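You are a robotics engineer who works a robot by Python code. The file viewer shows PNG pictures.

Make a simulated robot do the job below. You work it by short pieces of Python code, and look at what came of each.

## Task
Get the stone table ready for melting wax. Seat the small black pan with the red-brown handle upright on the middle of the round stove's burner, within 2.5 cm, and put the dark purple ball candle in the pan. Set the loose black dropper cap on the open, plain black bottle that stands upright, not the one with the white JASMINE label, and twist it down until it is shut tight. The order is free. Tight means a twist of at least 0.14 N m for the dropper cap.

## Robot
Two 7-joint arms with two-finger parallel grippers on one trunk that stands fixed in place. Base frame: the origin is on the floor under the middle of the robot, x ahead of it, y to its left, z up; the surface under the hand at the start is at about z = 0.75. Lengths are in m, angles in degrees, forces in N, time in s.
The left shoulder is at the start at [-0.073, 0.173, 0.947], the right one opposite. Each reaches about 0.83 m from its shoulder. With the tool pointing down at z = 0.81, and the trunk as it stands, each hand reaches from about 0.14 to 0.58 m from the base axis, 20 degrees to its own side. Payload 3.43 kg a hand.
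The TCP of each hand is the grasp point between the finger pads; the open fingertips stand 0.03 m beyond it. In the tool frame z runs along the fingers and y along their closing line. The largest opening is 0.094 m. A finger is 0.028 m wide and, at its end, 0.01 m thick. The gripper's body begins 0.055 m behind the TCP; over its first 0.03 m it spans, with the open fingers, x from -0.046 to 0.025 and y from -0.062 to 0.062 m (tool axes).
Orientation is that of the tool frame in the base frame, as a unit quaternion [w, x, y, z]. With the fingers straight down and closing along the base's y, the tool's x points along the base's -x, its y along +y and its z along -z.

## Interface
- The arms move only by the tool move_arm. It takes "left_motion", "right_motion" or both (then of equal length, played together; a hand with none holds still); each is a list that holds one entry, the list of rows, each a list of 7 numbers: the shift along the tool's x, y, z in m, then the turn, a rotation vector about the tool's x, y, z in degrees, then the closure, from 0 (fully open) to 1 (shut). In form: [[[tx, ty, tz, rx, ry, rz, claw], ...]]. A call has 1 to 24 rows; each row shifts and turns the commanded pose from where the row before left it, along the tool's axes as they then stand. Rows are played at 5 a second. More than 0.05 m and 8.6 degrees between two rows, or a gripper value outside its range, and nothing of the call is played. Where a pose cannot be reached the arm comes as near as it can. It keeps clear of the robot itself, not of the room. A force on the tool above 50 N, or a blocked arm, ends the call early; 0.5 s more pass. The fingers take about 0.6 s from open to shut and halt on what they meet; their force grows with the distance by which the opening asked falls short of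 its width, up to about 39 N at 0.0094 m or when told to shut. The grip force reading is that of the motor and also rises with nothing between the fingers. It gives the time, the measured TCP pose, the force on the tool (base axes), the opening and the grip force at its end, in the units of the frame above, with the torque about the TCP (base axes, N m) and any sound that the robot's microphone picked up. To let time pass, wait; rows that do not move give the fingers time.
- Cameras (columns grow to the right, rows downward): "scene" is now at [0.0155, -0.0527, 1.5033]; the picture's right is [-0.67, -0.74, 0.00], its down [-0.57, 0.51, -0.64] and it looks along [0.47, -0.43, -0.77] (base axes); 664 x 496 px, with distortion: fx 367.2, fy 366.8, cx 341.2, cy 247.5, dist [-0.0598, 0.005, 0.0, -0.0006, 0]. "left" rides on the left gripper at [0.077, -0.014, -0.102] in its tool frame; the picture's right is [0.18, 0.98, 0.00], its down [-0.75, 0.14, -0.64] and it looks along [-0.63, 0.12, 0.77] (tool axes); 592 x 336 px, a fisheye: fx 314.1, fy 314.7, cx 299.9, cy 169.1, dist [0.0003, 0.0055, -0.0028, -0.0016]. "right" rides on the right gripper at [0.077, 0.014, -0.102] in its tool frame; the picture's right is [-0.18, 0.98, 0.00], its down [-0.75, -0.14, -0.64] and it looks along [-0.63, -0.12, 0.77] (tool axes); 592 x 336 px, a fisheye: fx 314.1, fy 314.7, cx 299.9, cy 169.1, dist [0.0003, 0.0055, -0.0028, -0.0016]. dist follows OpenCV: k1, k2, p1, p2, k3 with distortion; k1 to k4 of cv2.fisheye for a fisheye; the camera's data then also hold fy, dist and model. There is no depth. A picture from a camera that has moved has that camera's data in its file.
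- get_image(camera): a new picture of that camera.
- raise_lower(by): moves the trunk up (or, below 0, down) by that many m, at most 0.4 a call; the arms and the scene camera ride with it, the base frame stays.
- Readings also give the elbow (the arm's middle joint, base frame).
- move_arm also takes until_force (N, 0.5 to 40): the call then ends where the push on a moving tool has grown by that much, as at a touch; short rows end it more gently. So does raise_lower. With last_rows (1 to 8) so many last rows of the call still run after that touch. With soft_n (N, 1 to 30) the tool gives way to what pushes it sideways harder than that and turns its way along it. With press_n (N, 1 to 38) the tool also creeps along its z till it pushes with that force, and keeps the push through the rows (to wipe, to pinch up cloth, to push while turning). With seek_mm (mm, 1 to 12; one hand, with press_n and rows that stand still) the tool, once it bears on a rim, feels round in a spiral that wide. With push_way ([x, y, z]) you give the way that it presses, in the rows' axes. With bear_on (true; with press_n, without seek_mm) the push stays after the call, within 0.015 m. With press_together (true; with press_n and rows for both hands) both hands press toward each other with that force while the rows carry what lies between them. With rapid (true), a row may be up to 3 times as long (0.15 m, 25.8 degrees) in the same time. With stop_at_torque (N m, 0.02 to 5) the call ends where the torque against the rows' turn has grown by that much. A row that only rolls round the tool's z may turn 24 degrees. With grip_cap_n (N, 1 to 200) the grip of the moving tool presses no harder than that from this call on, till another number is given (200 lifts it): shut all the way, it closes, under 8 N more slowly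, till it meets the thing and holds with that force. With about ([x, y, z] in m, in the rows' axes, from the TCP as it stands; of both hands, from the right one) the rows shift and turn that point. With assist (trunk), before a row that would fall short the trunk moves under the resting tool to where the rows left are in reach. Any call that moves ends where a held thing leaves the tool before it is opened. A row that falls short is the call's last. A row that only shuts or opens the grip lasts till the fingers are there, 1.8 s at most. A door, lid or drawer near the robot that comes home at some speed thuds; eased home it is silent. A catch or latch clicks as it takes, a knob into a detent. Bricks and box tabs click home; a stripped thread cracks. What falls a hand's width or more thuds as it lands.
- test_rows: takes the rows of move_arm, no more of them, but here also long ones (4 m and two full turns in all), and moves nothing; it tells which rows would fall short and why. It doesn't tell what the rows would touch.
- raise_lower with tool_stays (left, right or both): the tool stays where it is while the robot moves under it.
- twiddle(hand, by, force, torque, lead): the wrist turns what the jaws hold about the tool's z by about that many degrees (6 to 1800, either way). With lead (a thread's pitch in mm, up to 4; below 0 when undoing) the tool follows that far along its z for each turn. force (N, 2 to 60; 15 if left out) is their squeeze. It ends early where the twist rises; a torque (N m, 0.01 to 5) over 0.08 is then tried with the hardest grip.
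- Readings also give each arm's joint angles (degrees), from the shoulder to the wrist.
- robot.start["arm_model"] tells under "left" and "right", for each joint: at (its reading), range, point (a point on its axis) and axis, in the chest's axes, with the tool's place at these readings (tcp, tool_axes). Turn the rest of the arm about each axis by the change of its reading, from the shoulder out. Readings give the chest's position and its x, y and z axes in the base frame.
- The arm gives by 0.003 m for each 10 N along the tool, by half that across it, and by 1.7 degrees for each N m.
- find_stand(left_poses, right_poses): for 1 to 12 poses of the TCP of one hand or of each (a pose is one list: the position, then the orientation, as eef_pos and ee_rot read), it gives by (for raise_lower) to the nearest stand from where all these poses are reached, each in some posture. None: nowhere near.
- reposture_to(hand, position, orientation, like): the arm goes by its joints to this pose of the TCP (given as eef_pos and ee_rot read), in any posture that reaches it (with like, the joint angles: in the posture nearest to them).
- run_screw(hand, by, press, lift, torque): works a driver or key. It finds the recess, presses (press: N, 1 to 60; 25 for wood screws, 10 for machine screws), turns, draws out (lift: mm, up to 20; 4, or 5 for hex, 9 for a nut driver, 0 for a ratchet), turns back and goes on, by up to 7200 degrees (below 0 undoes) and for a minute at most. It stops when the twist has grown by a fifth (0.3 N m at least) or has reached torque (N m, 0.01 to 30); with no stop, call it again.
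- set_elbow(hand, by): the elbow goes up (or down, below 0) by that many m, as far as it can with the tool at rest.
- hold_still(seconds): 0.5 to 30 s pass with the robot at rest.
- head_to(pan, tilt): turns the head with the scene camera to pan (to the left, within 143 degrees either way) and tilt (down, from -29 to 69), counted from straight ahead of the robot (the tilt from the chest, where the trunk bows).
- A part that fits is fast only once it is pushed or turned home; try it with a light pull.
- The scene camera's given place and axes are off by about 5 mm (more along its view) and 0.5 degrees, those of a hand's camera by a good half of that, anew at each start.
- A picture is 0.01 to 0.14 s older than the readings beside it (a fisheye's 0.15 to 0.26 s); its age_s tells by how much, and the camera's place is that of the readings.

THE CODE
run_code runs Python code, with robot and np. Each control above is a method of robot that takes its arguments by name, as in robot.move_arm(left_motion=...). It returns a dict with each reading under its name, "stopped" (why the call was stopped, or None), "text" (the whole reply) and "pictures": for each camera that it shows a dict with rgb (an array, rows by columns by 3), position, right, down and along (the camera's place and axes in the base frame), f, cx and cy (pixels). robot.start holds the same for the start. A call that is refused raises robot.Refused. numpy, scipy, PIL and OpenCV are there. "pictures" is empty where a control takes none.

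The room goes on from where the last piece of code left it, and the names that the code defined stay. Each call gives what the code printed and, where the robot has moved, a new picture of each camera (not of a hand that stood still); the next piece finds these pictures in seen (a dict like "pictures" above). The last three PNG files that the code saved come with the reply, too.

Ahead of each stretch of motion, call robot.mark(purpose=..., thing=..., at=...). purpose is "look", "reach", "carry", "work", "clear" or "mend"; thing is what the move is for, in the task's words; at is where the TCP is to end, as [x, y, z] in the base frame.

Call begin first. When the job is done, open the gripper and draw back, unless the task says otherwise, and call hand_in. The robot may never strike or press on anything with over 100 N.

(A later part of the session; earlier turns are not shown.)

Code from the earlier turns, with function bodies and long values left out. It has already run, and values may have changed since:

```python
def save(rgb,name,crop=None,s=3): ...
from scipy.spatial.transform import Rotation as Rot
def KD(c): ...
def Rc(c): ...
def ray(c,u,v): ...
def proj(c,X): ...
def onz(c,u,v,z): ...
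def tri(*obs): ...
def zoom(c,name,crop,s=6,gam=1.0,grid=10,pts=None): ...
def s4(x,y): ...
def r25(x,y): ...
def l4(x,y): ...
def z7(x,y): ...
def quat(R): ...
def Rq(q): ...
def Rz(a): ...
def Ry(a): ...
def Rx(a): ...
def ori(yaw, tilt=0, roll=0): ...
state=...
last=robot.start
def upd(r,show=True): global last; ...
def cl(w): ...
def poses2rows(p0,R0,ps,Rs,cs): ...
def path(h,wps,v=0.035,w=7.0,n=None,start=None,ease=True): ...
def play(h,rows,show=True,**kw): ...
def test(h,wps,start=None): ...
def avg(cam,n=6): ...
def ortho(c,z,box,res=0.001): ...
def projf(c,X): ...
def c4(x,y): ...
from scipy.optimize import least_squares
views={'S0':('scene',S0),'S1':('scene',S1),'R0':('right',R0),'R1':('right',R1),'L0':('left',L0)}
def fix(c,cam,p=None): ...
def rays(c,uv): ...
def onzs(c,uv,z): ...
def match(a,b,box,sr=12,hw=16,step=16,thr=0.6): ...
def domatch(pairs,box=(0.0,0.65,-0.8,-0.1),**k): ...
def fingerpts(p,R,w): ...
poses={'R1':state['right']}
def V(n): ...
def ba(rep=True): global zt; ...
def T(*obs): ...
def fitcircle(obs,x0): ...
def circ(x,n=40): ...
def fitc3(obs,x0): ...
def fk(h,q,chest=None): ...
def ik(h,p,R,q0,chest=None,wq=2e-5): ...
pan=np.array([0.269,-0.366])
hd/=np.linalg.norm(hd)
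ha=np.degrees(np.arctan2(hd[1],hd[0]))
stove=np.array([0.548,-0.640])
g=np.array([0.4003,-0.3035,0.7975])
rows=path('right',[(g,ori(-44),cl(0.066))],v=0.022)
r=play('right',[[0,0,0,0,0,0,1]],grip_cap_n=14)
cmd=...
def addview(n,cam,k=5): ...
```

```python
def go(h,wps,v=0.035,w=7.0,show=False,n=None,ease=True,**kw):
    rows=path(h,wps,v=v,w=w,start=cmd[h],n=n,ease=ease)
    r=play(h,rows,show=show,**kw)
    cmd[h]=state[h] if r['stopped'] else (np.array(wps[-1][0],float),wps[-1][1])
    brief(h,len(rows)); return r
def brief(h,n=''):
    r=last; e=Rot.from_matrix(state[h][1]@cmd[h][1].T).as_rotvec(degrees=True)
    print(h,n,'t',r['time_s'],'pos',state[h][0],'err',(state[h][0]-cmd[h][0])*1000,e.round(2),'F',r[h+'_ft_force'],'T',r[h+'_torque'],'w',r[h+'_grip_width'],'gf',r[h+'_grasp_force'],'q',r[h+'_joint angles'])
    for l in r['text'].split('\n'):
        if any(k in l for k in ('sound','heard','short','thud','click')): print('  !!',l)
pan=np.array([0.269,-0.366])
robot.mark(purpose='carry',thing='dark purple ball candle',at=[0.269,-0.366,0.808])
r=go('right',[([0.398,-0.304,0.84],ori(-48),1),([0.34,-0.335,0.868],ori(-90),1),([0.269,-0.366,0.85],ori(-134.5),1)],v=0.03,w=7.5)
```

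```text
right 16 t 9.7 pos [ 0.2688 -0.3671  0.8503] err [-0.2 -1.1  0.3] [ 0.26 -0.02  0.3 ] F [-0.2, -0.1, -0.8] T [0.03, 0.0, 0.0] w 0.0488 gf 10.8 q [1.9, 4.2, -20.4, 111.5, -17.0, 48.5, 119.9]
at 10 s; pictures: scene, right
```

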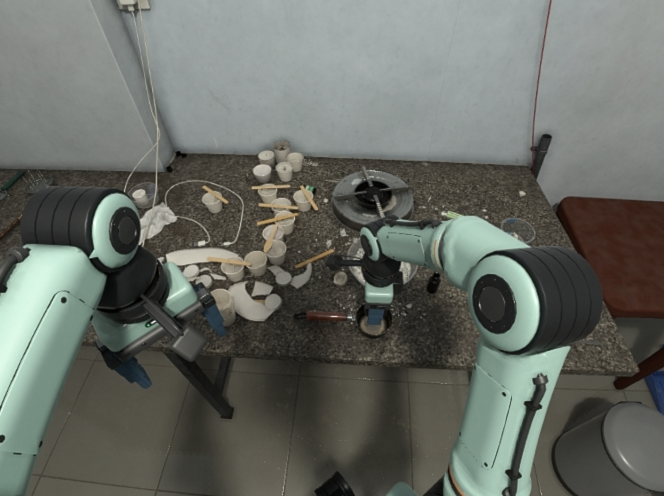

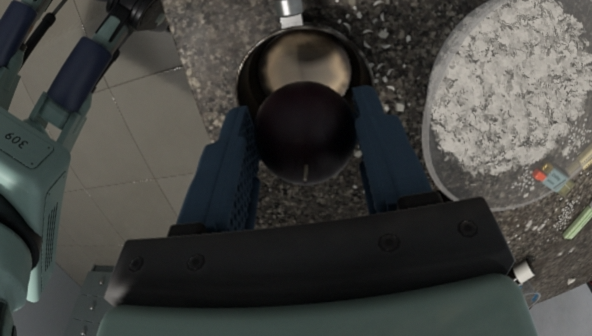

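```python
addview('S3','scene',6); addview('R3','right')
domatch([('R3','S0'),('R3','R1'),('R3','R0'),('R3','R2')],sr=5,thr=.55); ba(False)
zoom(V('R3'),'a.png',(215,0,395,130),7,0.5,10,circ([.269,-.366,.79,.039]))
zoom(V('R2'),'b.png',(0,20,130,185),6,0.5,10,circ([.269,-.366,.79,.039]))
zoom(V('S3'),'c.png',(320,155,430,235),10,0.7)
```

```text
R3 S0 24; R3 R1 15; R3 R0 4; R3 R2 0; 
{'scene': array([-0.009 , -0.0071,  0.0022, -0.0046,  0.0019, -0.0083]), 'right': array([-0.002 ,  0.0023, -0.0002,  0.0059, -0.0015, -0.0036]), 'left': array([-0.0045,  0.0007,  0.0047,  0.0027, -0.0019, -0.0015])} 0.7537591372788006 [0.001  0.0001]
{'R0': array([ 0.0013,  0.0008,  0.0016,  0.0029, -0.0028,  0.0041]), 'R1': array([-0.0011, -0.0002,  0.0007,  0.003 , -0.0009, -0.0034]), 'L0': array([-0.0004,  0.0001,  0.0004,  0.001 , -0.0007, -0.0005]), 'R2': array([-0.0029, -0.0014, -0.0011, -0.0012, -0.0005,  0.0007]), 'R3': array([ 0.0003,  0.0004, -0.0016, -0.0017,  0.0021, -0.0027])}
at 10 s; pictures: a.png, b.png, c.png
```

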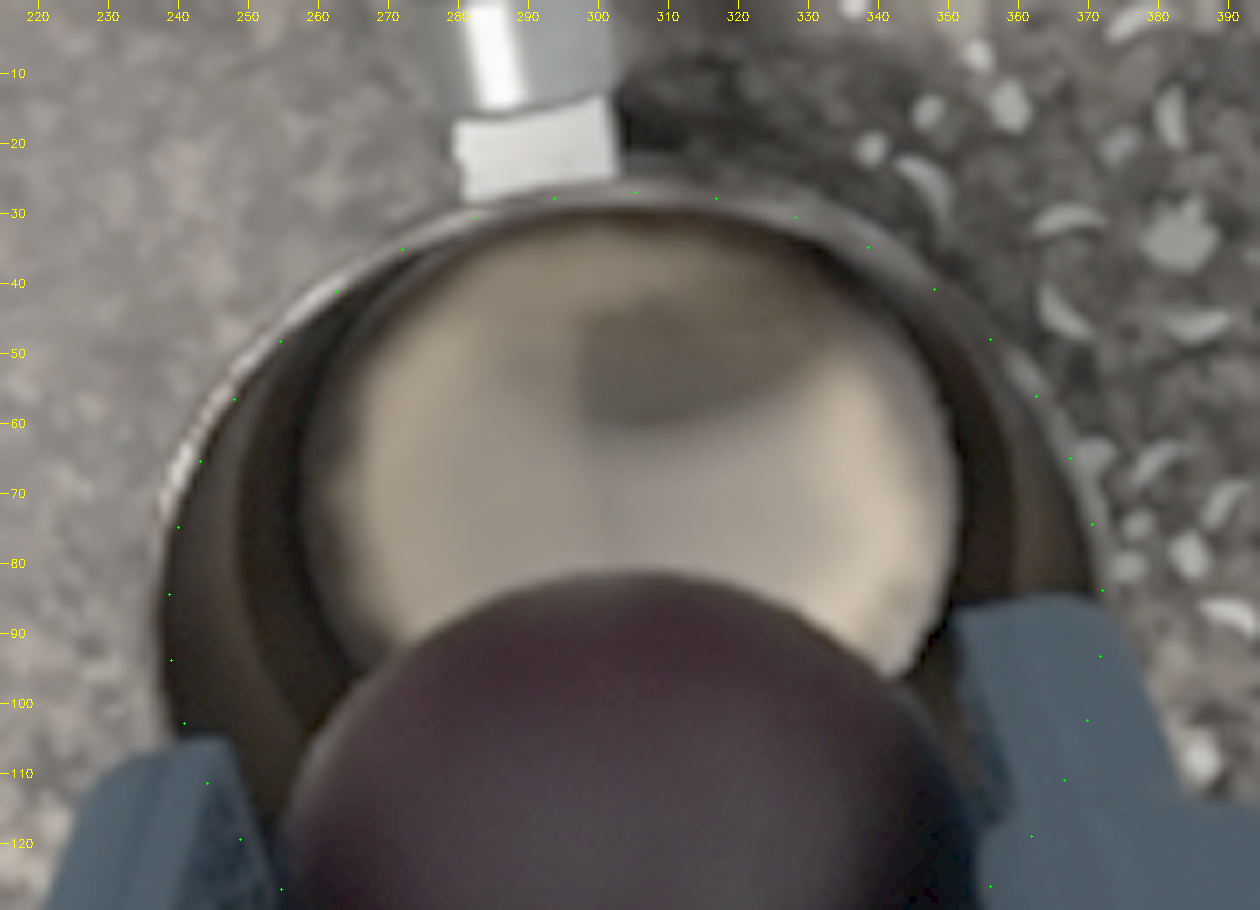

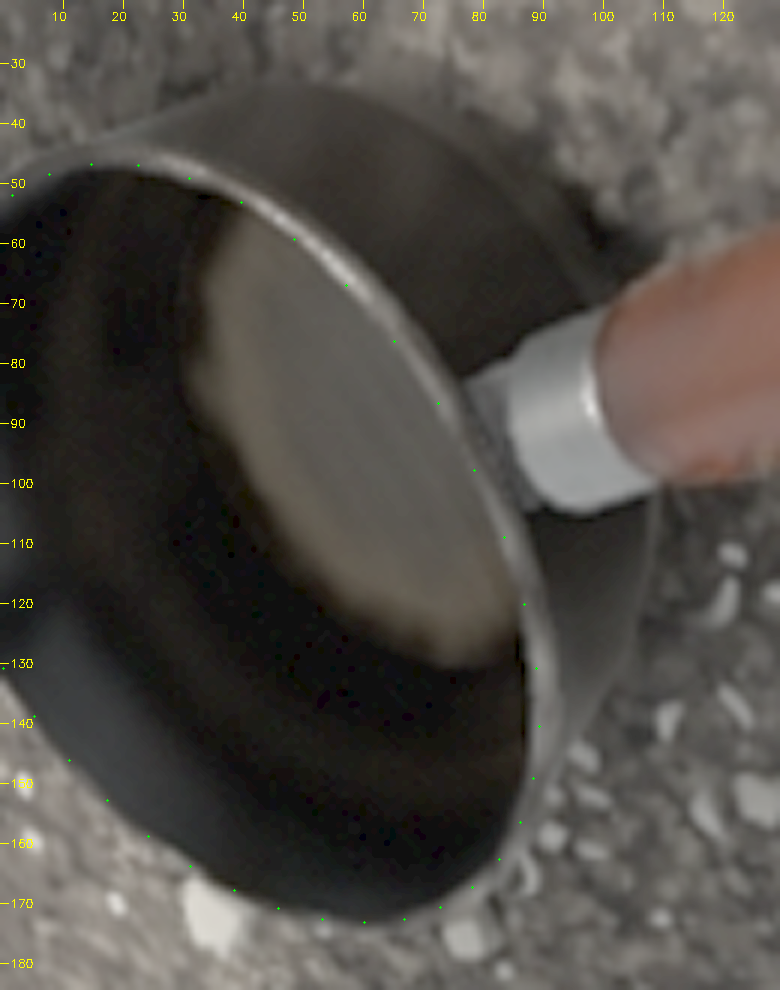

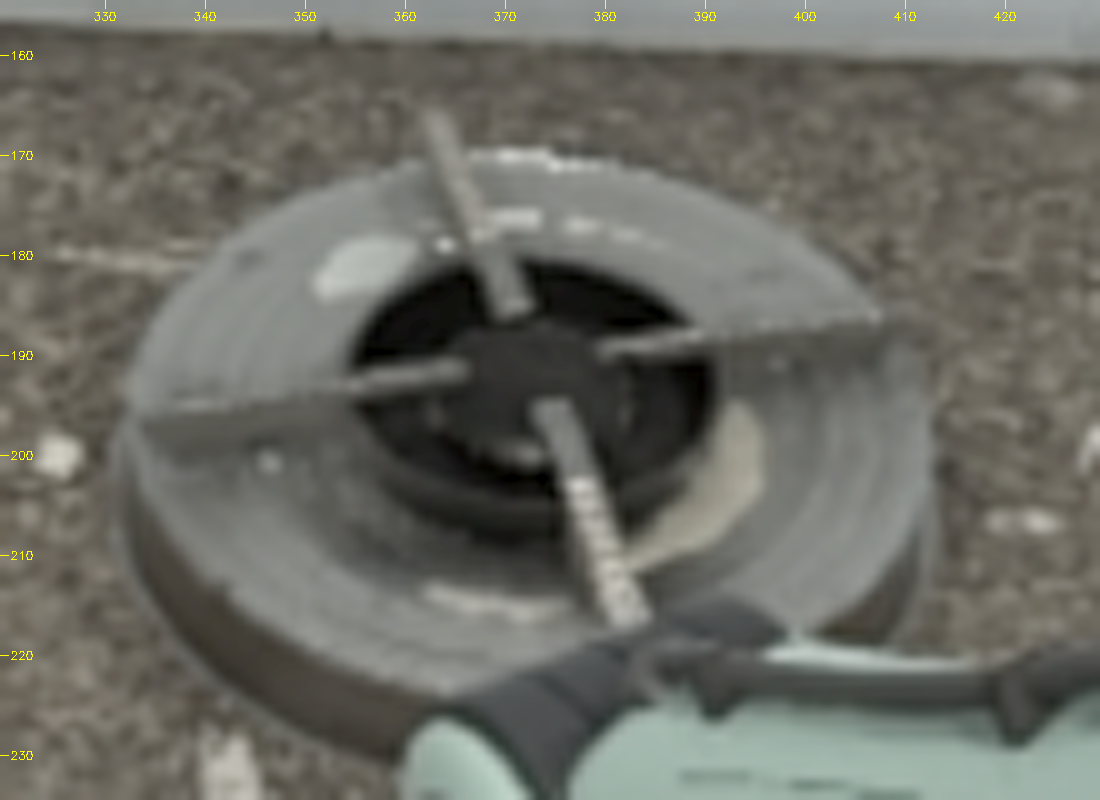

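```python
r=go('right',[([0.2688,-0.3655,0.806],ori(-134.5),1)],v=0.012,until_force=3)
print(r['stopped'])
if abs(state['right'][0][2]-0.806)<0.007:
    robot.mark(purpose='clear',thing='dark purple ball candle',at=[0.269,-0.366,0.85])
    r=play('right',[[0,0,0,0,0,0,cl(0.053)]],show=False); brief('right')
```

```text
STOPPED stopped in row 6 (right hand): the force on the tool changed by as much as was asked; the commanded pose now lies on the row's line, as far along as the tool got
right 6 t 12.1 pos [ 0.27   -0.3666  0.8164] err [0. 0. 0.] [0. 0. 0.] F [-0.1, -1.2, 1.0] T [0.03, 0.04, -0.01] w 0.0488 gf 11.5 q [3.4, 8.2, -21.1, 113.4, -15.8, 42.4, 118.7]
stopped in row 6 (right hand): the force on the tool changed by as much as was asked; the commanded pose now lies on the row's line, as far along as the tool got
at 12 s; pictures: scene, right
```

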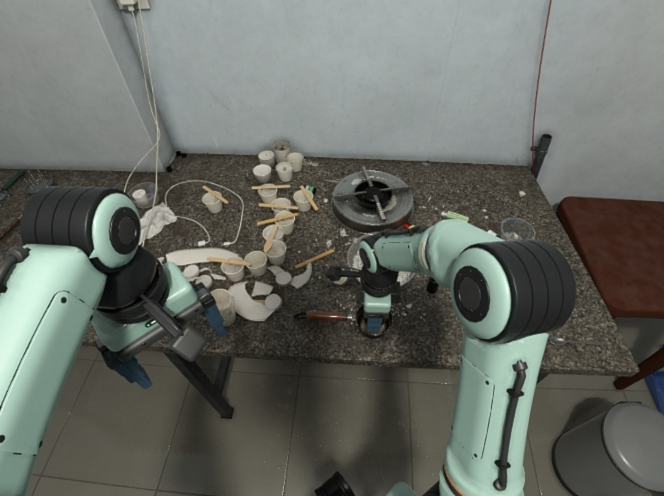

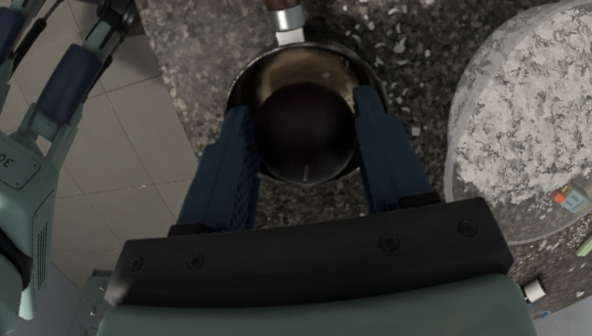

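```python
print(last['text'])
addview('S4','scene',6); addview('R4','right')
domatch([('R4','S0'),('R4','R1'),('R4','R3')],sr=5,thr=.55); ba(False)
zoom(V('R4'),'a.png',(200,0,410,200),5,0.45,10,circ([.269,-.366,.79,.039]))
zoom(V('S4'),'b.png',(290,290,410,350),10,0.5,10,circ([.269,-.366,.79,.039]))
zoom(V('S1'),'c.png',(290,290,410,350),10,0.5,10,circ([.269,-.366,.79,.039]))
```

```text
time_s: 12.1
left_eef_pos: [0.2961, -0.023, 1.0998]
left_ee_rot: [0.0, 0.0, 1.0, -0.001]
left_ft_force: [0.0, -0.3, 0.0]
left_torque: [0.02, -0.01, 0.05]
left_grip_width: 0.094
left_grasp_force: 0.0
left_joint angles: [-45.6, 20.9, 2.7, 69.3, -22.0, 97.6, 45.0]
left_elbow: [0.0809, 0.1728, 1.2298]
right_eef_pos: [0.27, -0.3666, 0.8164]
right_ee_rot: [-0.003, 0.921, 0.389, 0.001]
right_ft_force: [-0.1, -1.2, 1.0]
right_torque: [0.03, 0.04, -0.01]
right_grip_width: 0.0488
right_grasp_force: 11.5
right_joint angles: [3.4, 8.2, -21.1, 113.4, -15.8, 42.4, 118.7]
right_elbow: [0.0531, -0.2967, 1.219]
right joints allow a turn about the tool's z of: [120.0, -300.0]
trunk travel left (down, up): [-0.225, 0.11]
chest position: [-0.1019, 0.001, 0.9517]
chest axes: [[0.9847, 0.0, -0.1744], [0.0, 1.0, -0.0001], [0.1744, 0.0001, 0.9847]]
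head pan, tilt: [-41.9, 50.4]
stopped in row 6 (right hand): the force on the tool changed by as much as was asked; the commanded pose now lies on the row's line, as far along as the tool got
R4 S0 17; R4 R1 13; R4 R3 66; 
{'scene': array([-0.0096, -0.0061,  0.0045, -0.004 ,  0.0021, -0.008 ]), 'right': array([-0.0018,  0.0025, -0.0013,  0.0063, -0.0027, -0.0029]), 'left': array([-0.0049,  0.0003,  0.0052,  0.0026, -0.0021, -0.0014])} 0.7550982863873051 [0.0013 0.0001]
{'R0': array([ 0.0019,  0.0003,  0.0028,  0.0024, -0.0017,  0.0035]), 'R1': array([-0.0014, -0.0008,  0.0011,  0.0021,  0.0003, -0.0038]), 'L0': array([-0.0004,  0.    ,  0.0004,  0.0009, -0.0007, -0.0005]), 'R2': array([-0.0031, -0.0016, -0.0009, -0.0016,  0.0005,  0.0002]), 'R3': array([-0.0002,  0.0009, -0.0012,  0.0005,  0.0015, -0.0036]), 'R4': array([ 0.0012,  0.0005, -0.0016, -0.0004, -0.0023,  0.0023])}
at 12 s; pictures: a.png, b.png, c.png
```

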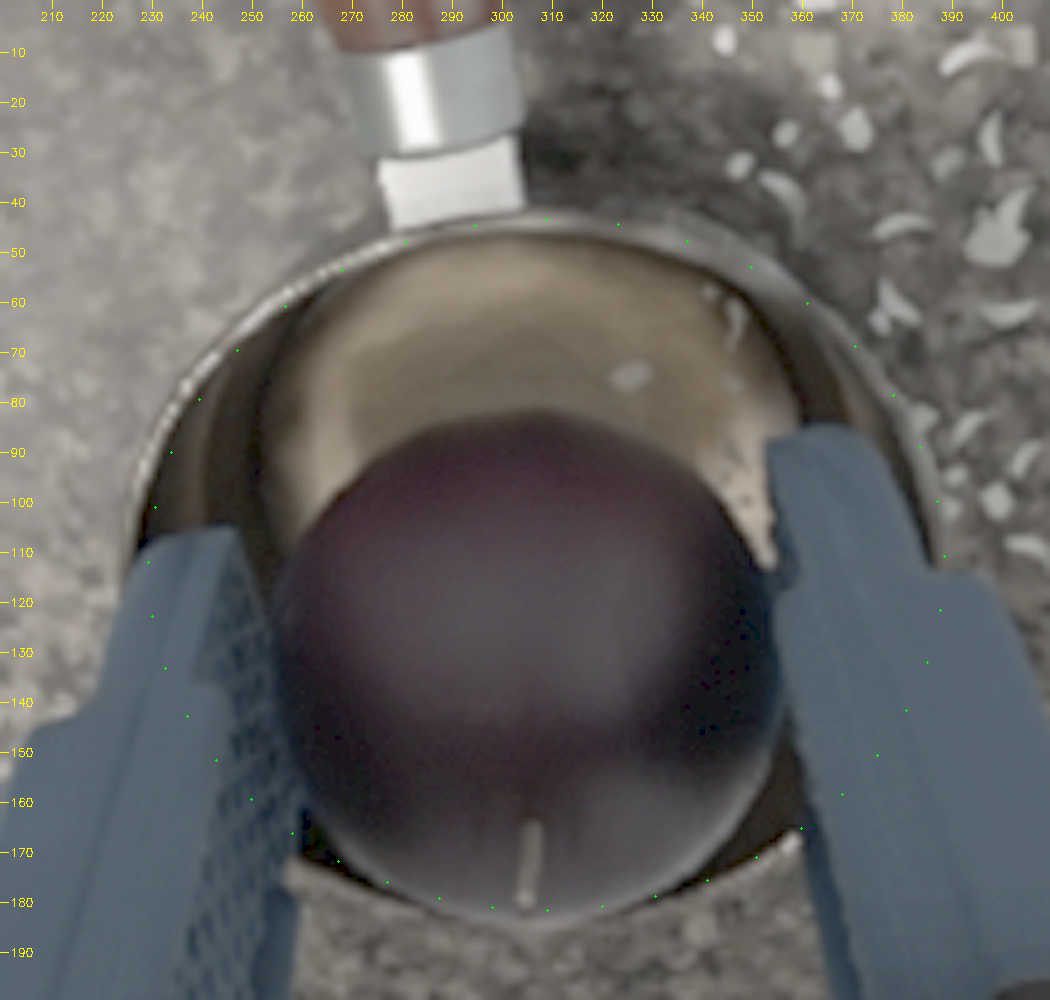

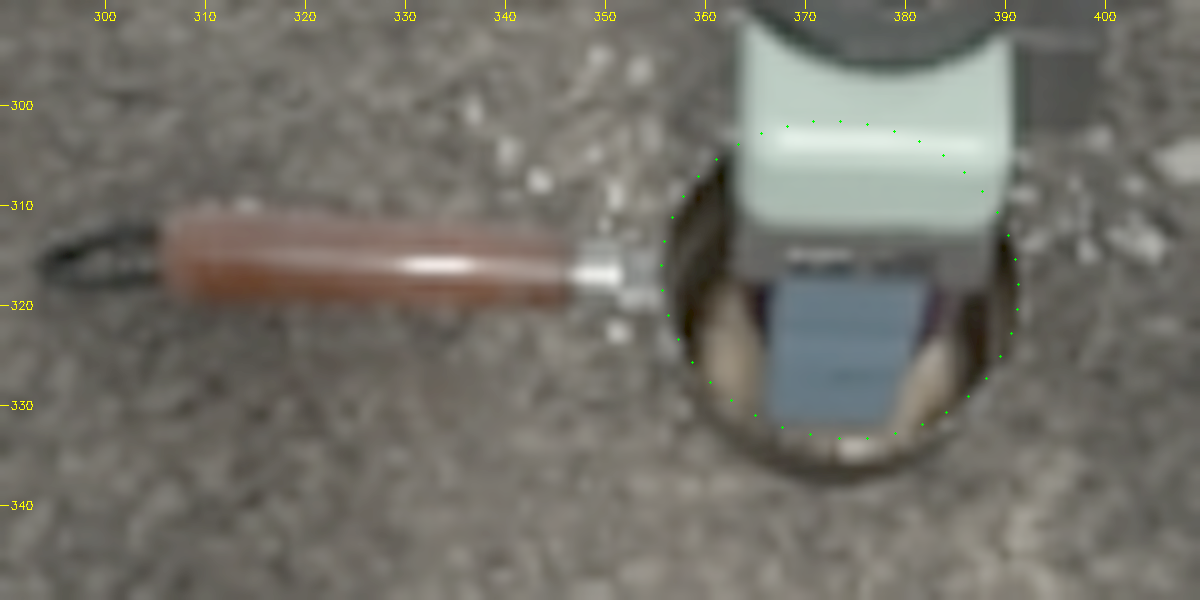

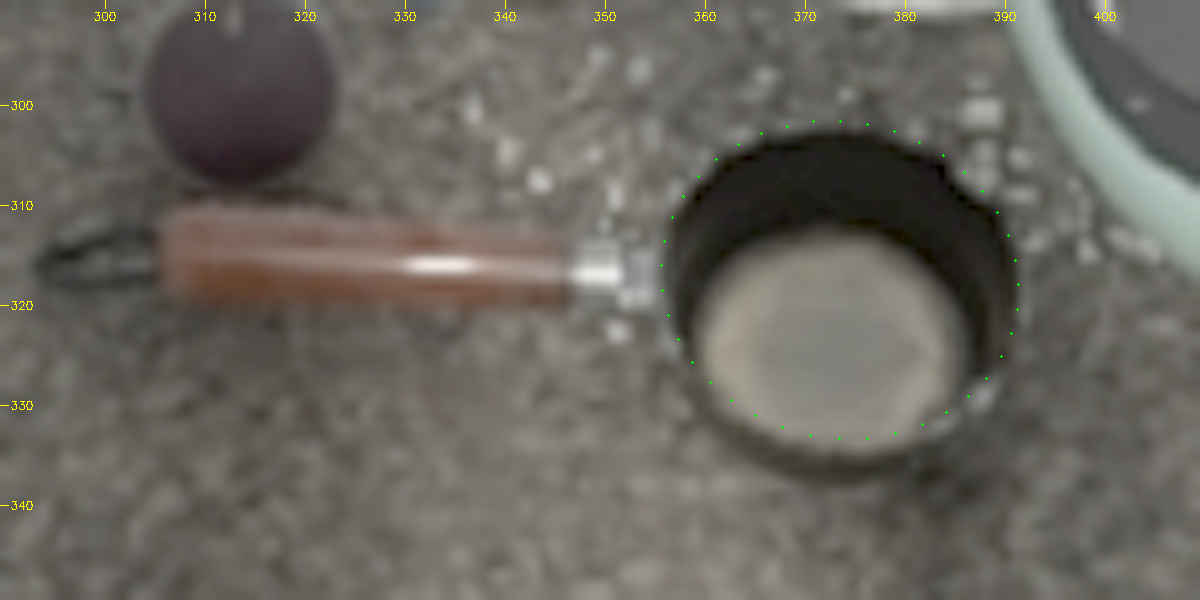

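```python
def toolcam(n):
    cam,c=views[n]; c=fix(c,cam); p,R=poses[n]; d=dict(c)
    d['position']=R.T@(c['position']-p)
    for k in ('right','down','along'): d[k]=R.T@c[k]
    return d
tc=toolcam('R4')
def a5(x,y): return (200+x/5-.5,y/5-.5)
inner=[a5(*p) for p in [(140,540),(165,455),(215,372),(300,298),(400,252),(520,234),(640,243),(740,280),(830,345),(890,420)]]
outer=[a5(*p) for p in [(124,540),(150,445),(200,360),(290,284),(385,236),(540,210),(290,860),(380,897),(680,900),(780,855),(940,500)]]
for nm,pts in (('in',inner),('out',outer)):
  for z in (.024,.027,.03):
    X=onzs(tc,np.array(pts),z); s=least_squares(lambda x:np.hypot(X[:,0]-x[0],X[:,1]-x[1])-x[2],[0,0,.04]); print(nm,z,s.x,s.fun.std())
bp=[a5(*p) for p in [(275,650),(330,500),(420,432),(530,408),(640,435),(730,510),(783,660),(740,820),(530,922),(380,868)]]
d=rays(tc,np.array(bp)); s=least_squares(lambda x:np.linalg.norm(np.cross(d,x-tc['position']),axis=1)-.024,[0,0,.02]); print('ball',s.x,s.fun.std())
for nm,p in (('Lnear in',(235,524)),('Lnear out',(140,548)),('Rnear in',(768,438)),('Rnear out',(855,428))): print(nm,onz(tc,*a5(*p),.03))
```

```text
in 0.024 [ 0.0007 -0.003   0.0379] 9.117724015595335e-05
in 0.027 [-0.0011 -0.0033  0.0388] 9.332743647947704e-05
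in 0.03 [-0.0029 -0.0035  0.0397] 9.547763280317264e-05
out 0.024 [ 0.0011 -0.0029  0.0393] 0.000174144530073626
out 0.027 [-0.0007 -0.0031  0.0403] 0.00017825131075375212
out 0.03 [-0.0025 -0.0034  0.0412] 0.00018235809143387534
ball [-0.0026 -0.0042  0.0212] 0.00024338456618692777
Lnear in [ 0.0131 -0.03    0.03  ]
Lnear out [ 0.0125 -0.04    0.03  ]
Rnear in [0.0128 0.0212 0.03  ]
Rnear out [0.0126 0.0295 0.03  ]
at 12 s; pictures: none, as the robot has not moved
```

```python
poses['R0']=(np.array(robot.start['right_eef_pos']),Rq(robot.start['right_ee_rot']))
for n in ('R0','R1','R2','R3','R4'):
    c=views[n][1]; p,R=poses[n]; print(n,R.T@(c['position']-p),(R.T@Rc(c)).T.ravel())
for i in range(4):
    c=robot.get_image(camera='right')['pictures']['right']; print(c['position'],c['right'],c['along'])
print(seen['right']['position'],seen['right']['right'],seen['right']['along'])
print(fk('right',last['right_joint angles'])[0])
```

```text
R0 [ 0.0786  0.0162 -0.1015] [-0.1832  0.9831 -0.0001 -0.7535 -0.1405 -0.6422 -0.6314 -0.1176  0.7665]
R1 [ 0.0795  0.0157 -0.1009] [-0.185   0.9828  0.0013 -0.754  -0.1411 -0.6415 -0.6303 -0.1197  0.767 ]
R2 [ 0.0779  0.0161 -0.1033] [-0.1833  0.983  -0.0004 -0.7537 -0.1407 -0.642  -0.6311 -0.1174  0.7667]
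R3 [ 0.0801  0.0128 -0.1021] [-0.1849  0.9828 -0.0018 -0.7541 -0.143  -0.641  -0.6301 -0.1173  0.7675]
R4 [ 0.0777  0.0101 -0.1006] [-0.1836  0.983  -0.0025 -0.7538 -0.1425 -0.6416 -0.6311 -0.1158  0.7671]
[ 0.3315 -0.3186  0.9173] [ 0.5766 -0.817  -0.0029] [-0.5234 -0.3668 -0.7692]
[ 0.3315 -0.3186  0.9173] [ 0.5766 -0.817  -0.0029] [-0.5234 -0.3668 -0.7692]
[ 0.3315 -0.3186  0.9173] [ 0.5766 -0.817  -0.0029] [-0.5234 -0.3668 -0.7692]
[ 0.3315 -0.3186  0.9173] [ 0.5766 -0.817  -0.0029] [-0.5234 -0.3668 -0.7692]
[ 0.3315 -0.3186  0.9173] [ 0.5766 -0.817  -0.0029] [-0.5234 -0.3668 -0.7692]
[ 0.2705 -0.3647  0.8161]
at 12 s; pictures: none, as the robot has not moved
```

```python
cmd['right']=(np.array([0.2688,-0.3656,0.8160]),ori(-134.5))
MOUNT={'right':(np.array([.077,.014,-.102]),np.array([[-0.1832,0.9831,0],[-0.7535,-0.1405,-0.6422],[-0.6314,-0.1176,0.7665]]).T),
       'left':(np.array([.077,-.014,-.102]),np.array([[0.1832,0.9831,0],[-0.7535,0.1405,-0.6422],[-0.6314,0.1176,0.7665]]).T)}
for h in MOUNT:
    U,_,Vt=np.linalg.svd(MOUNT[h][1]); MOUNT[h]=(MOUNT[h][0],U@Vt)
robot.mark(purpose='clear',thing='dark purple ball candle',at=[0.27,-0.366,0.84])
p,R=cmd['right']; p2=p+R@np.array([0,0.0012,-0.002])
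r=play('right',[[0,0.0012,-0.002,0,0,0,cl(0.0525)],[0,0,0,0,0,0,cl(0.0525)],[0,0,0,0,0,0,cl(0.0525)]],show=False); cmd['right']=(p2,R); brief('right'); print(r['stopped'])
```

```text
right  t 12.8 pos [ 0.2705 -0.3664  0.8177] err [ 0.8441  0.0411 -0.3   ] [ 0.26 -0.02 -0.32] F [0.1, -0.8, 0.2] T [-0.02, 0.0, -0.02] w 0.053 gf 0.1 q [3.3, 8.1, -21.2, 113.1, -15.8, 42.9, 119.2]
None
at 13 s; pictures: scene, right
```

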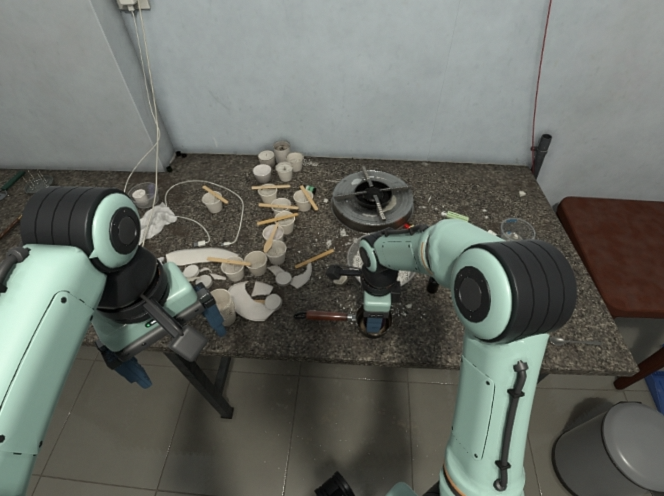

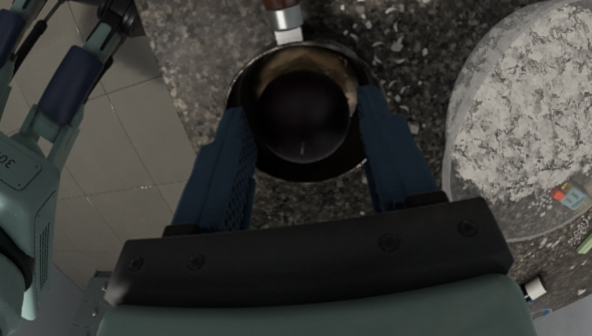

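```python
dg=0.096; TILT=28
g=np.r_[pan+hd*dg,0.797]; Rg=ori(ha-180,TILT)
robot.mark(purpose='reach',thing='handle of the small black pan',at=list(g))
c0=cl(0.0525)
r=go('right',[([0.270,-0.3655,0.85],ori(-134.5,2),c0),(np.r_[pan+hd*(dg-0.02),0.858],ori(ha-180,20),c0),(np.r_[pan+hd*(dg+0.003),0.828],Rg,c0),(g,Rg,c0)],v=0.024,w=6)
```

```text
right 10 t 15.3 pos [ 0.3377 -0.2972  0.7968] err [ 1.3501  0.3895 -0.2   ] [0.08 0.02 0.11] F [-0.3, 0.3, 0.5] T [0.0, -0.01, -0.02] w 0.053 gf 0.0 q [-11.4, 31.9, -18.2, 92.3, -33.0, 68.9, 148.6]
at 15 s; pictures: scene, right
```

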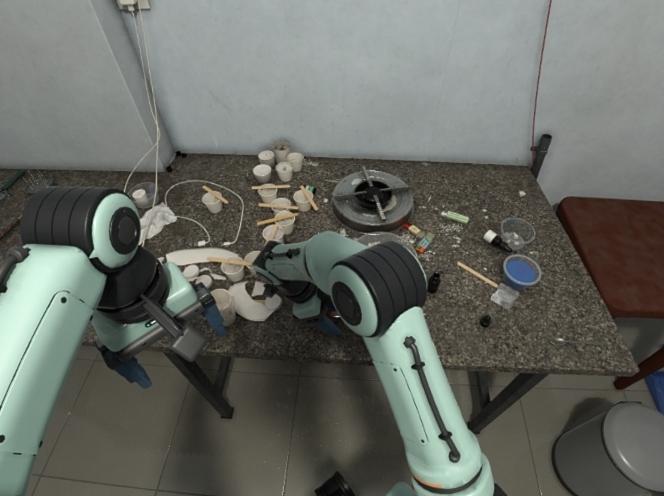

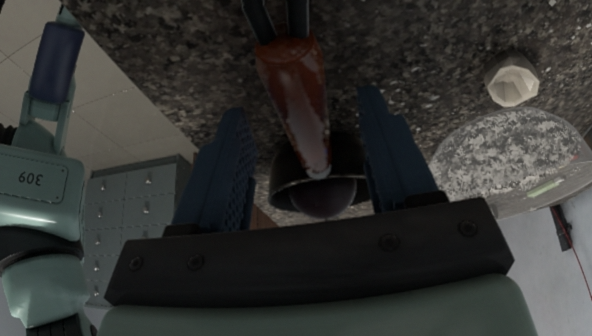

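```python
addview('S5','scene',8)
r=play('right',[[0,0,0,0,0,0,1]],grip_cap_n=200,show=False); brief('right')
def handview(n,h,k=5):
    c=avg(h,k); mp,mR=MOUNT[h]
    Rm=Rc(c)@mR.T; Rt=Rot.from_matrix([cmd[h][1],state[h][1],Rm]).mean(weights=[2,1,1]).as_matrix()
    pt=(2*cmd[h][0]+state[h][0]+(c['position']-Rt@mp))/4
    setview(n,h,c,pt,Rt)
def setview(n,h,c,pt,Rt):
    mp,mR=MOUNT[h]; c=dict(c); c['position']=pt+Rt@mp; c['right'],c['down'],c['along']=(Rt@mR).T
    views[n]=(h,c); poses[n]=(pt,Rt)
old={'R0':poses['R0'],'R1':(np.array([0.398,-0.303,0.865]),ori(-44)),'R2':(np.array([0.3998,-0.302,0.7959]),ori(-44)),'R3':(np.array([.269,-.366,.85]),ori(-134.5)),'R4':(np.array([0.2688,-0.3656,0.816]),ori(-134.5))}
for n,(pc,Rc_) in old.items():
    c=views[n][1]; mp,mR=MOUNT['right']; ps,Rs=poses[n]
    Rt=Rot.from_matrix([Rc_,Rs,Rc(c)@mR.T]).mean(weights=[2,1,1]).as_matrix(); setview(n,'right',c,(2*pc+ps+c['position']-Rt@mp)/4,Rt)
handview('R5','right')
domatch([('S5','R0'),('S5','R1'),('S5','R3')],sr=5,thr=.55); ba()
zoom(V('S5'),'a.png',(320,155,430,240),10,0.7)
zoom(V('R5'),'b.png',(200,20,420,240),5,0.5)
```

```text
right  t 15.8 pos [ 0.3381 -0.2976  0.7969] err [ 1.7501 -0.0105 -0.1   ] [0.08 0.02 0.11] F [2.0, -0.1, -0.4] T [0.04, -0.01, 0.06] w 0.0193 gf 39.5 q [-11.3, 31.9, -18.2, 92.2, -33.0, 68.9, 148.6]
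S5 R0 71; S5 R1 101; S5 R3 57; 
S0 R0 165 med [-0.0045  0.1858] mad 0.22
S0 R1 119 med [-0.1772  0.0587] mad 0.26
R0 R1 127 med [ 0.0477 -0.0784] mad 0.21
L0 R0 164 med [0.1069 0.3462] mad 0.27
L0 R1 46 med [-0.0468  0.0099] mad 0.13
S0 L0 148 med [-0.0047 -0.0255] mad 0.19
S1 R0 120 med [-0.0331  0.1184] mad 0.21
S2 R0 168 med [-0.0257  0.094 ] mad 0.20
S2 R1 70 med [ 0.0018 -0.0513] mad 0.20
S2 R2 22 med [ 0.111  -0.3101] mad 0.35
R1 R2 51 med [ 0.0003 -0.1782] mad 0.33
R0 R2 33 med [0.214  0.2992] mad 0.31
R3 S0 24 med [-0.0536 -0.0516] mad 0.37
R3 R1 15 med [-0.0248  0.2679] mad 0.31
R3 R0 4 med [ 0.1538 -0.2418] mad 0.23
R4 S0 17 med [ 0.0053 -0.0957] mad 0.31
R4 R1 13 med [-0.0973  0.0267] mad 0.38
R4 R3 66 med [0.1212 0.2879] mad 0.26
S5 R0 71 med [0.1155 0.2904] mad 0.23
S5 R1 101 med [-0.0502 -0.1663] mad 0.24
S5 R3 57 med [-0.1568 -0.2348] mad 0.26
fing [-0.1486 -1.495   1.0362  0.6925  0.2209  0.5442  0.3312 -0.5031]
{'scene': array([-0.0085, -0.0053,  0.0056, -0.004 ,  0.0014, -0.0101]), 'right': array([-0.0013, -0.0005,  0.0003,  0.0054, -0.001 , -0.0042]), 'left': array([-0.0054, -0.0014,  0.0062,  0.0028, -0.0011, -0.0029])} 0.7520741960684028 [ 0.0006 -0.0005]
{'R0': array([ 0.0017,  0.0007,  0.0023,  0.0034, -0.0024,  0.0027]), 'R1': array([-0.0019,  0.    ,  0.0011,  0.0025, -0.0013, -0.0033]), 'L0': array([-0.0005, -0.0001,  0.0005,  0.001 , -0.0004, -0.001 ]), 'R2': array([-0.0028,  0.    , -0.0009,  0.0003, -0.0012,  0.0005]), 'R3': array([-0.0008, -0.0003, -0.0015, -0.0034,  0.0025, -0.0037]), 'R4': array([-0.0003,  0.0006, -0.0002, -0.0025, -0.0017,  0.0008]), 'R5': array([0., 0., 0., 0., 0., 0.])}
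at 16 s; pictures: scene, right, a.png, b.png
```

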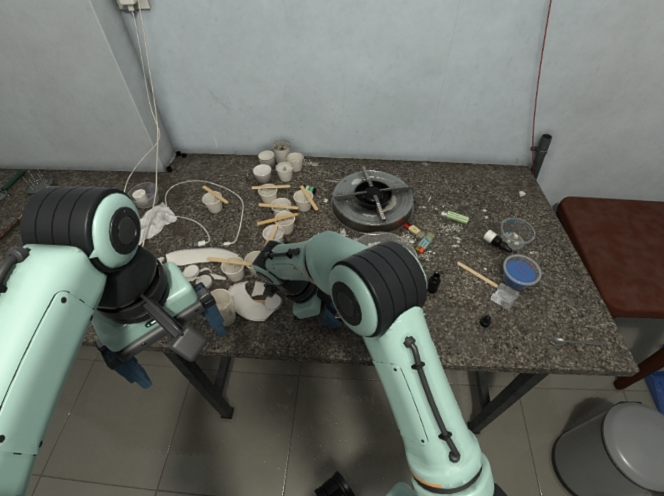

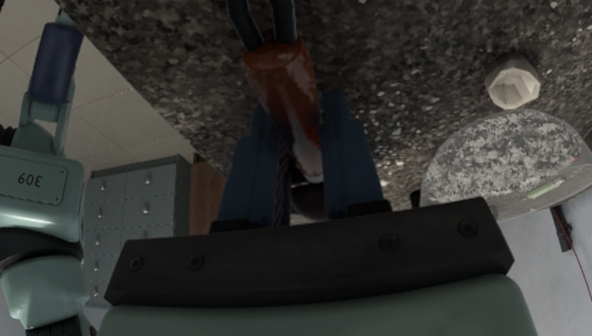

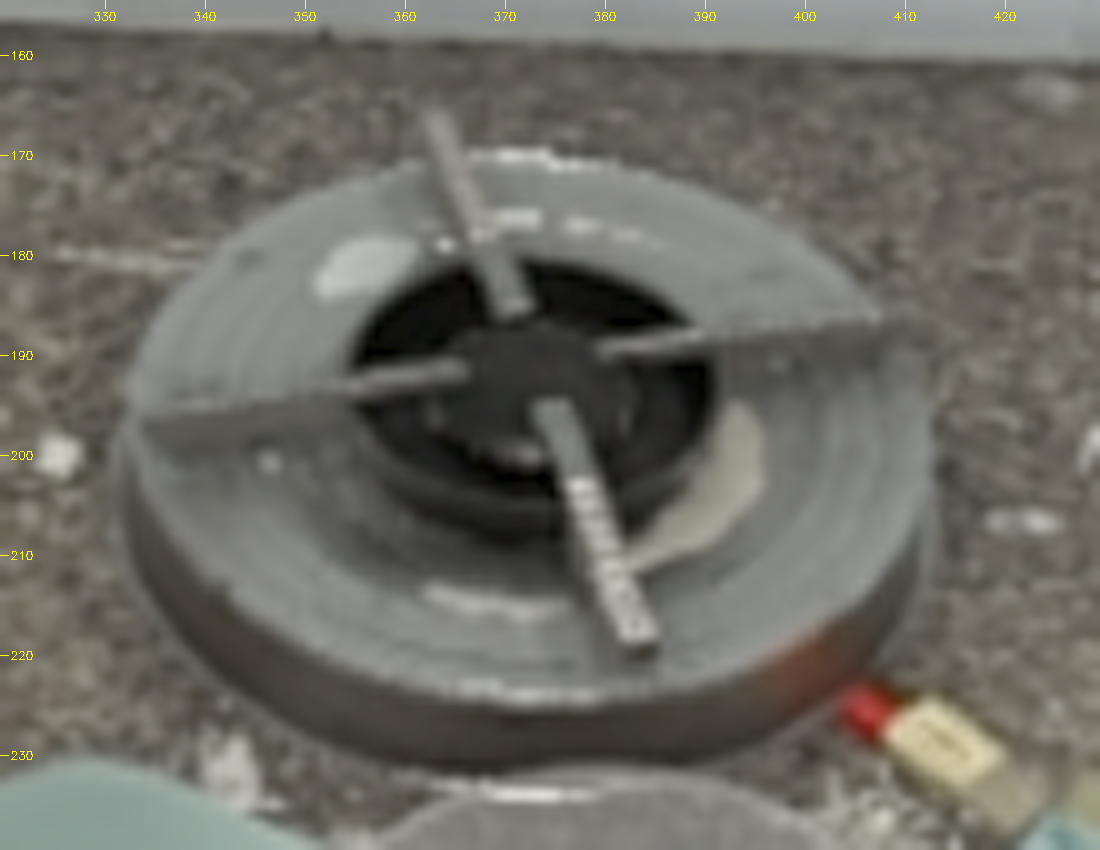

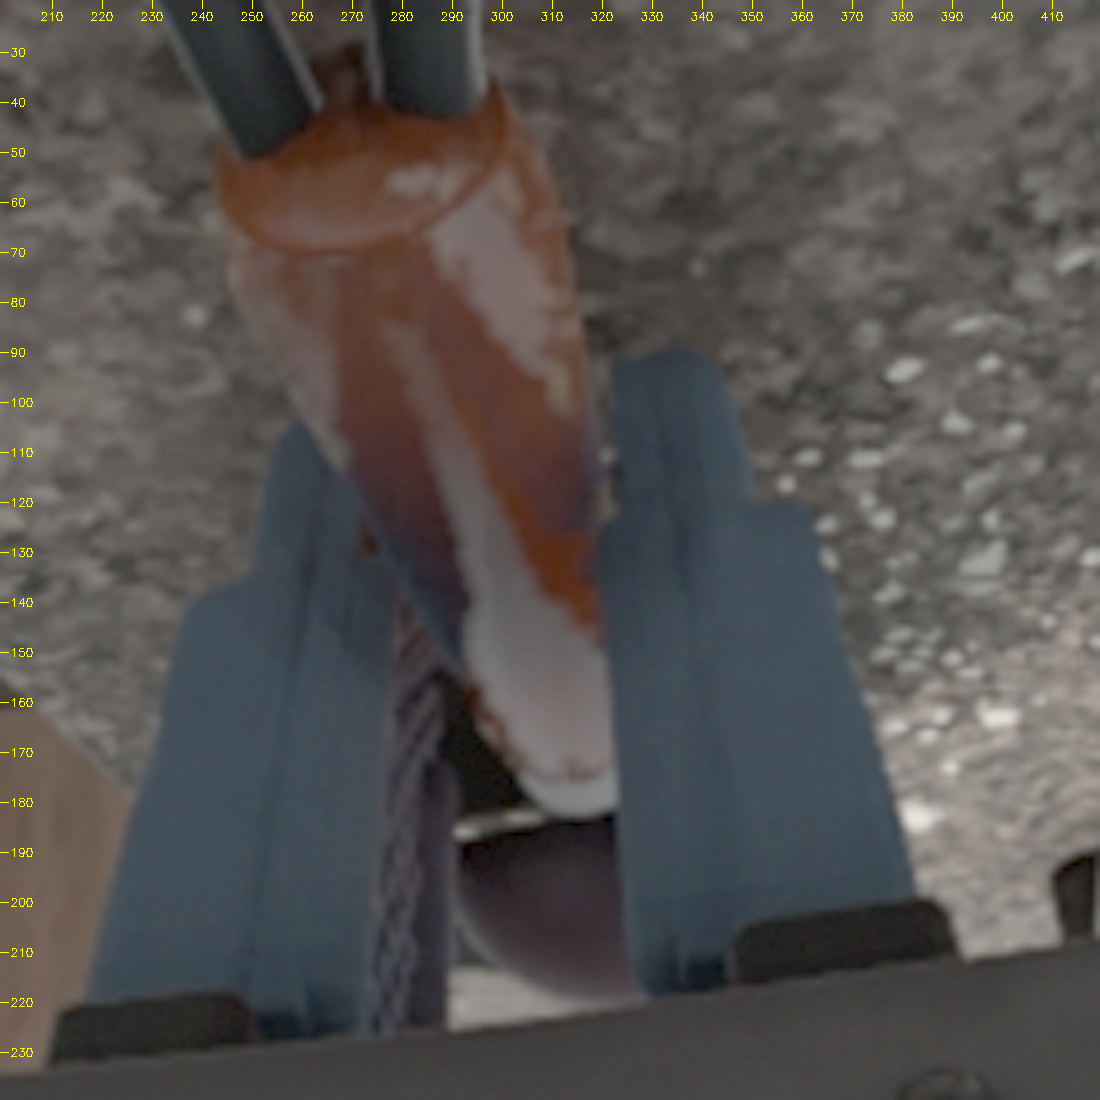

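```python
def sa(x,y): return (320+x/10-.5,155+y/10-.5)
def rb(x,y): return (70+x/7-.5,120+y/7-.5)
def lb(x,y): return (x/8-.5,70+y/8-.5)
baseS=[sa(*p) for p in [(112,480),(135,575),(200,660),(300,727),(420,765),(760,742),(880,655),(935,550)]]
baseR=[rb(*p) for p in [(168,285),(205,205),(270,160),(400,123),(480,120),(1020,490),(1038,570),(1030,660)]]
baseL=[lb(*p) for p in [(240,185),(300,270),(345,380),(362,490),(352,590),(320,665)]]
b=fitcircle([('S5',baseS),('R0',baseR),('L0',baseL)],[.54,-.63,.755,.11]); print('base',b)
topS=[sa(*p) for p in [(128,400),(160,315),(250,222),(380,170),(520,150),(680,175),(820,250),(925,400),(925,520),(860,610),(720,680),(540,705),(350,672),(200,575)]]
topR=[rb(*p) for p in [(125,440),(140,340),(210,265),(320,235),(450,230),(600,282),(200,650),(320,765)]]
topL=[lb(*p) for p in [(100,190),(170,285),(240,415),(285,560),(280,660),(230,735),(130,760),(20,730)]]
t=fitcircle([('S5',topS),('R0',topR),('L0',topL)],[.54,-.63,.79,.11]); print('top',t)
for z in (.795,.80,.805,.81,.815):
    print(z,'ctr',onz(V('S5'),372.8,190.3,z),'left',onz(V('L0'),28,153.5,z)[:2],'right',onz(V('R0'),83.8,196.6,z)[:2],onz(V('S5'),407.7,186.0,z)[:2],'near',onz(V('R0'),141.4,164.5,z)[:2],onz(V('S5'),383.3,218.3,z)[:2],'far',onz(V('S5'),362.7,165.8,z)[:2])
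bw=[(350,262),(417,262),(383,290.5),(383,232)]
for z in (.80,.81,.82): print('bowl',z,[onz(V('S0'),*p,z)[:2] for p in bw])
```

```text
resid 0.002105433721104235
base [ 0.5565 -0.6492  0.7477  0.1227]
resid 0.0018861495028612227
top [ 0.5481 -0.6385  0.7893  0.1155]
0.795 ctr [ 0.558  -0.6496  0.795 ] left [ 0.6142 -0.5575] right [ 0.5015 -0.7533] [ 0.5048 -0.7399] near [ 0.4591 -0.5929] [ 0.4601 -0.5923] far [ 0.6581 -0.7052]
0.8 ctr [ 0.5543 -0.6454  0.8   ] left [ 0.6093 -0.551 ] right [ 0.4976 -0.7466] [ 0.5014 -0.735 ] near [ 0.4558 -0.5887] [ 0.4571 -0.5885] far [ 0.6536 -0.7005]
0.805 ctr [ 0.5505 -0.6412  0.805 ] left [ 0.6044 -0.5446] right [ 0.4936 -0.7398] [ 0.498  -0.7302] near [ 0.4526 -0.5844] [ 0.454  -0.5847] far [ 0.6492 -0.6959]
0.81 ctr [ 0.5467 -0.6369  0.81  ] left [ 0.5995 -0.5381] right [ 0.4897 -0.7331] [ 0.4946 -0.7253] near [ 0.4493 -0.5802] [ 0.451  -0.5809] far [ 0.6447 -0.6913]
0.815 ctr [ 0.543  -0.6327  0.815 ] left [ 0.5946 -0.5317] right [ 0.4858 -0.7264] [ 0.4912 -0.7204] near [ 0.446 -0.576] [ 0.4479 -0.577 ] far [ 0.6402 -0.6867]
bowl 0.8 [array([ 0.4078, -0.4238]), array([ 0.3014, -0.5453]), array([ 0.2987, -0.4254]), array([ 0.4234, -0.5528])]
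bowl 0.81 [array([ 0.4024, -0.4185]), array([ 0.2974, -0.5382]), array([ 0.2948, -0.4201]), array([ 0.4177, -0.5457])]
bowl 0.82 [array([ 0.3969, -0.4132]), array([ 0.2935, -0.5312]), array([ 0.291 , -0.4148]), array([ 0.4121, -0.5386])]
at 16 s; pictures: none, as the robot has not moved
```

```python
stove=np.array([0.550,-0.641]); YP=-30.4
u=np.array([np.cos(np.radians(YP)),np.sin(np.radians(YP))])
pl=np.r_[stove-dg*u,0.85]; Rp=ori(YP,TILT)
wps=[(g+[0,0,0.05],Rg,1),([0.35,-0.34,0.895],ori(-112,TILT),1),([0.405,-0.48,0.905],ori(-64,TILT),1),(pl+[0,0,0.03],Rp,1)]
print(test('right',wps+[(pl,Rp,1)]))
robot.mark(purpose='carry',thing='small black pan with the ball candle',at=list(pl))
r=go('right',wps,v=0.026,w=6)
```

```text
every row is in reach
right 24 t 21.1 pos [ 0.4645 -0.5872  0.8946] err [-2.6987  5.2208 14.6   ] [-0.02 -0.41  0.31] F [-10.0, 10.5, 20.1] T [0.52, 0.19, 0.05] w 0.0171 gf 38.8 q [35.7, 36.2, 6.2, 45.5, -13.4, 51.2, -3.4]
at 21 s; pictures: scene, right
```

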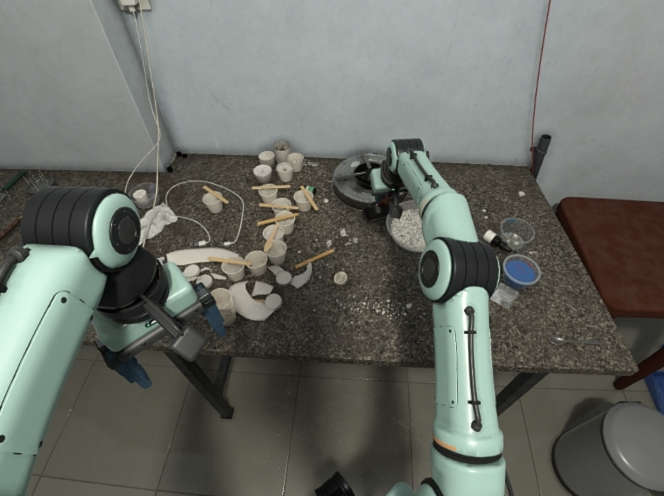

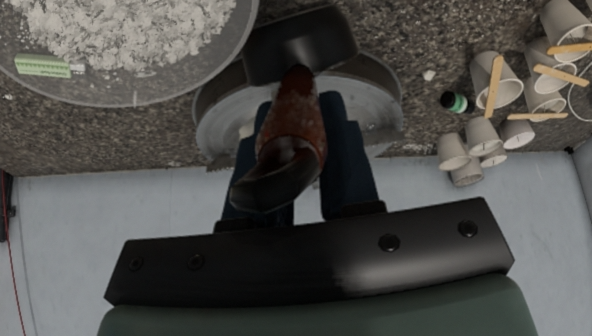

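```python
print(last['text'])
addview('S6','scene',8); 
cmd_save=cmd['right']; cmd['right']=state['right']; handview('R6','right'); cmd['right']=cmd_save
addview('L6','left',6)
zoom(V('S6'),'a.png',(300,130,560,330),5,0.65)
zoom(V('R6'),'b.png',(0,0,592,240),2.5 if False else 3,0.55,20)
zoom(V('L6'),'c.png',(0,0,200,200),5,0.6,20)
```

```text
time_s: 21.1
left_eef_pos: [0.2942, -0.0228, 1.0997]
left_ee_rot: [0.001, 0.0, 1.0, -0.002]
left_ft_force: [0.0, 0.4, 0.3]
left_torque: [0.06, 0.03, -0.01]
left_grip_width: 0.094
left_grasp_force: 0.0
left_joint angles: [-45.6, 20.9, 2.7, 69.3, -22.0, 97.6, 45.0]
left_elbow: [0.0809, 0.1728, 1.2298]
right_eef_pos: [0.4645, -0.5872, 0.8946]
right_ee_rot: [0.237, 0.252, 0.936, -0.062]
right_ft_force: [-10.0, 10.5, 20.1]
right_torque: [0.52, 0.19, 0.05]
right_grip_width: 0.0171
right_grasp_force: 38.8
right_joint angles: [35.7, 36.2, 6.2, 45.5, -13.4, 51.2, -3.4]
right_elbow: [0.1373, -0.3745, 1.0953]
right joints allow a turn about the tool's z of: [190.0, -180.0]
trunk travel left (down, up): [-0.225, 0.11]
chest position: [-0.1047, 0.0018, 0.952]
chest axes: [[0.985, -0.0004, -0.1725], [0.0, 1.0, -0.0022], [0.1725, 0.0022, 0.985]]
head pan, tilt: [-41.9, 50.4]
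at 38 s; pictures: a.png, b.png, c.png
```

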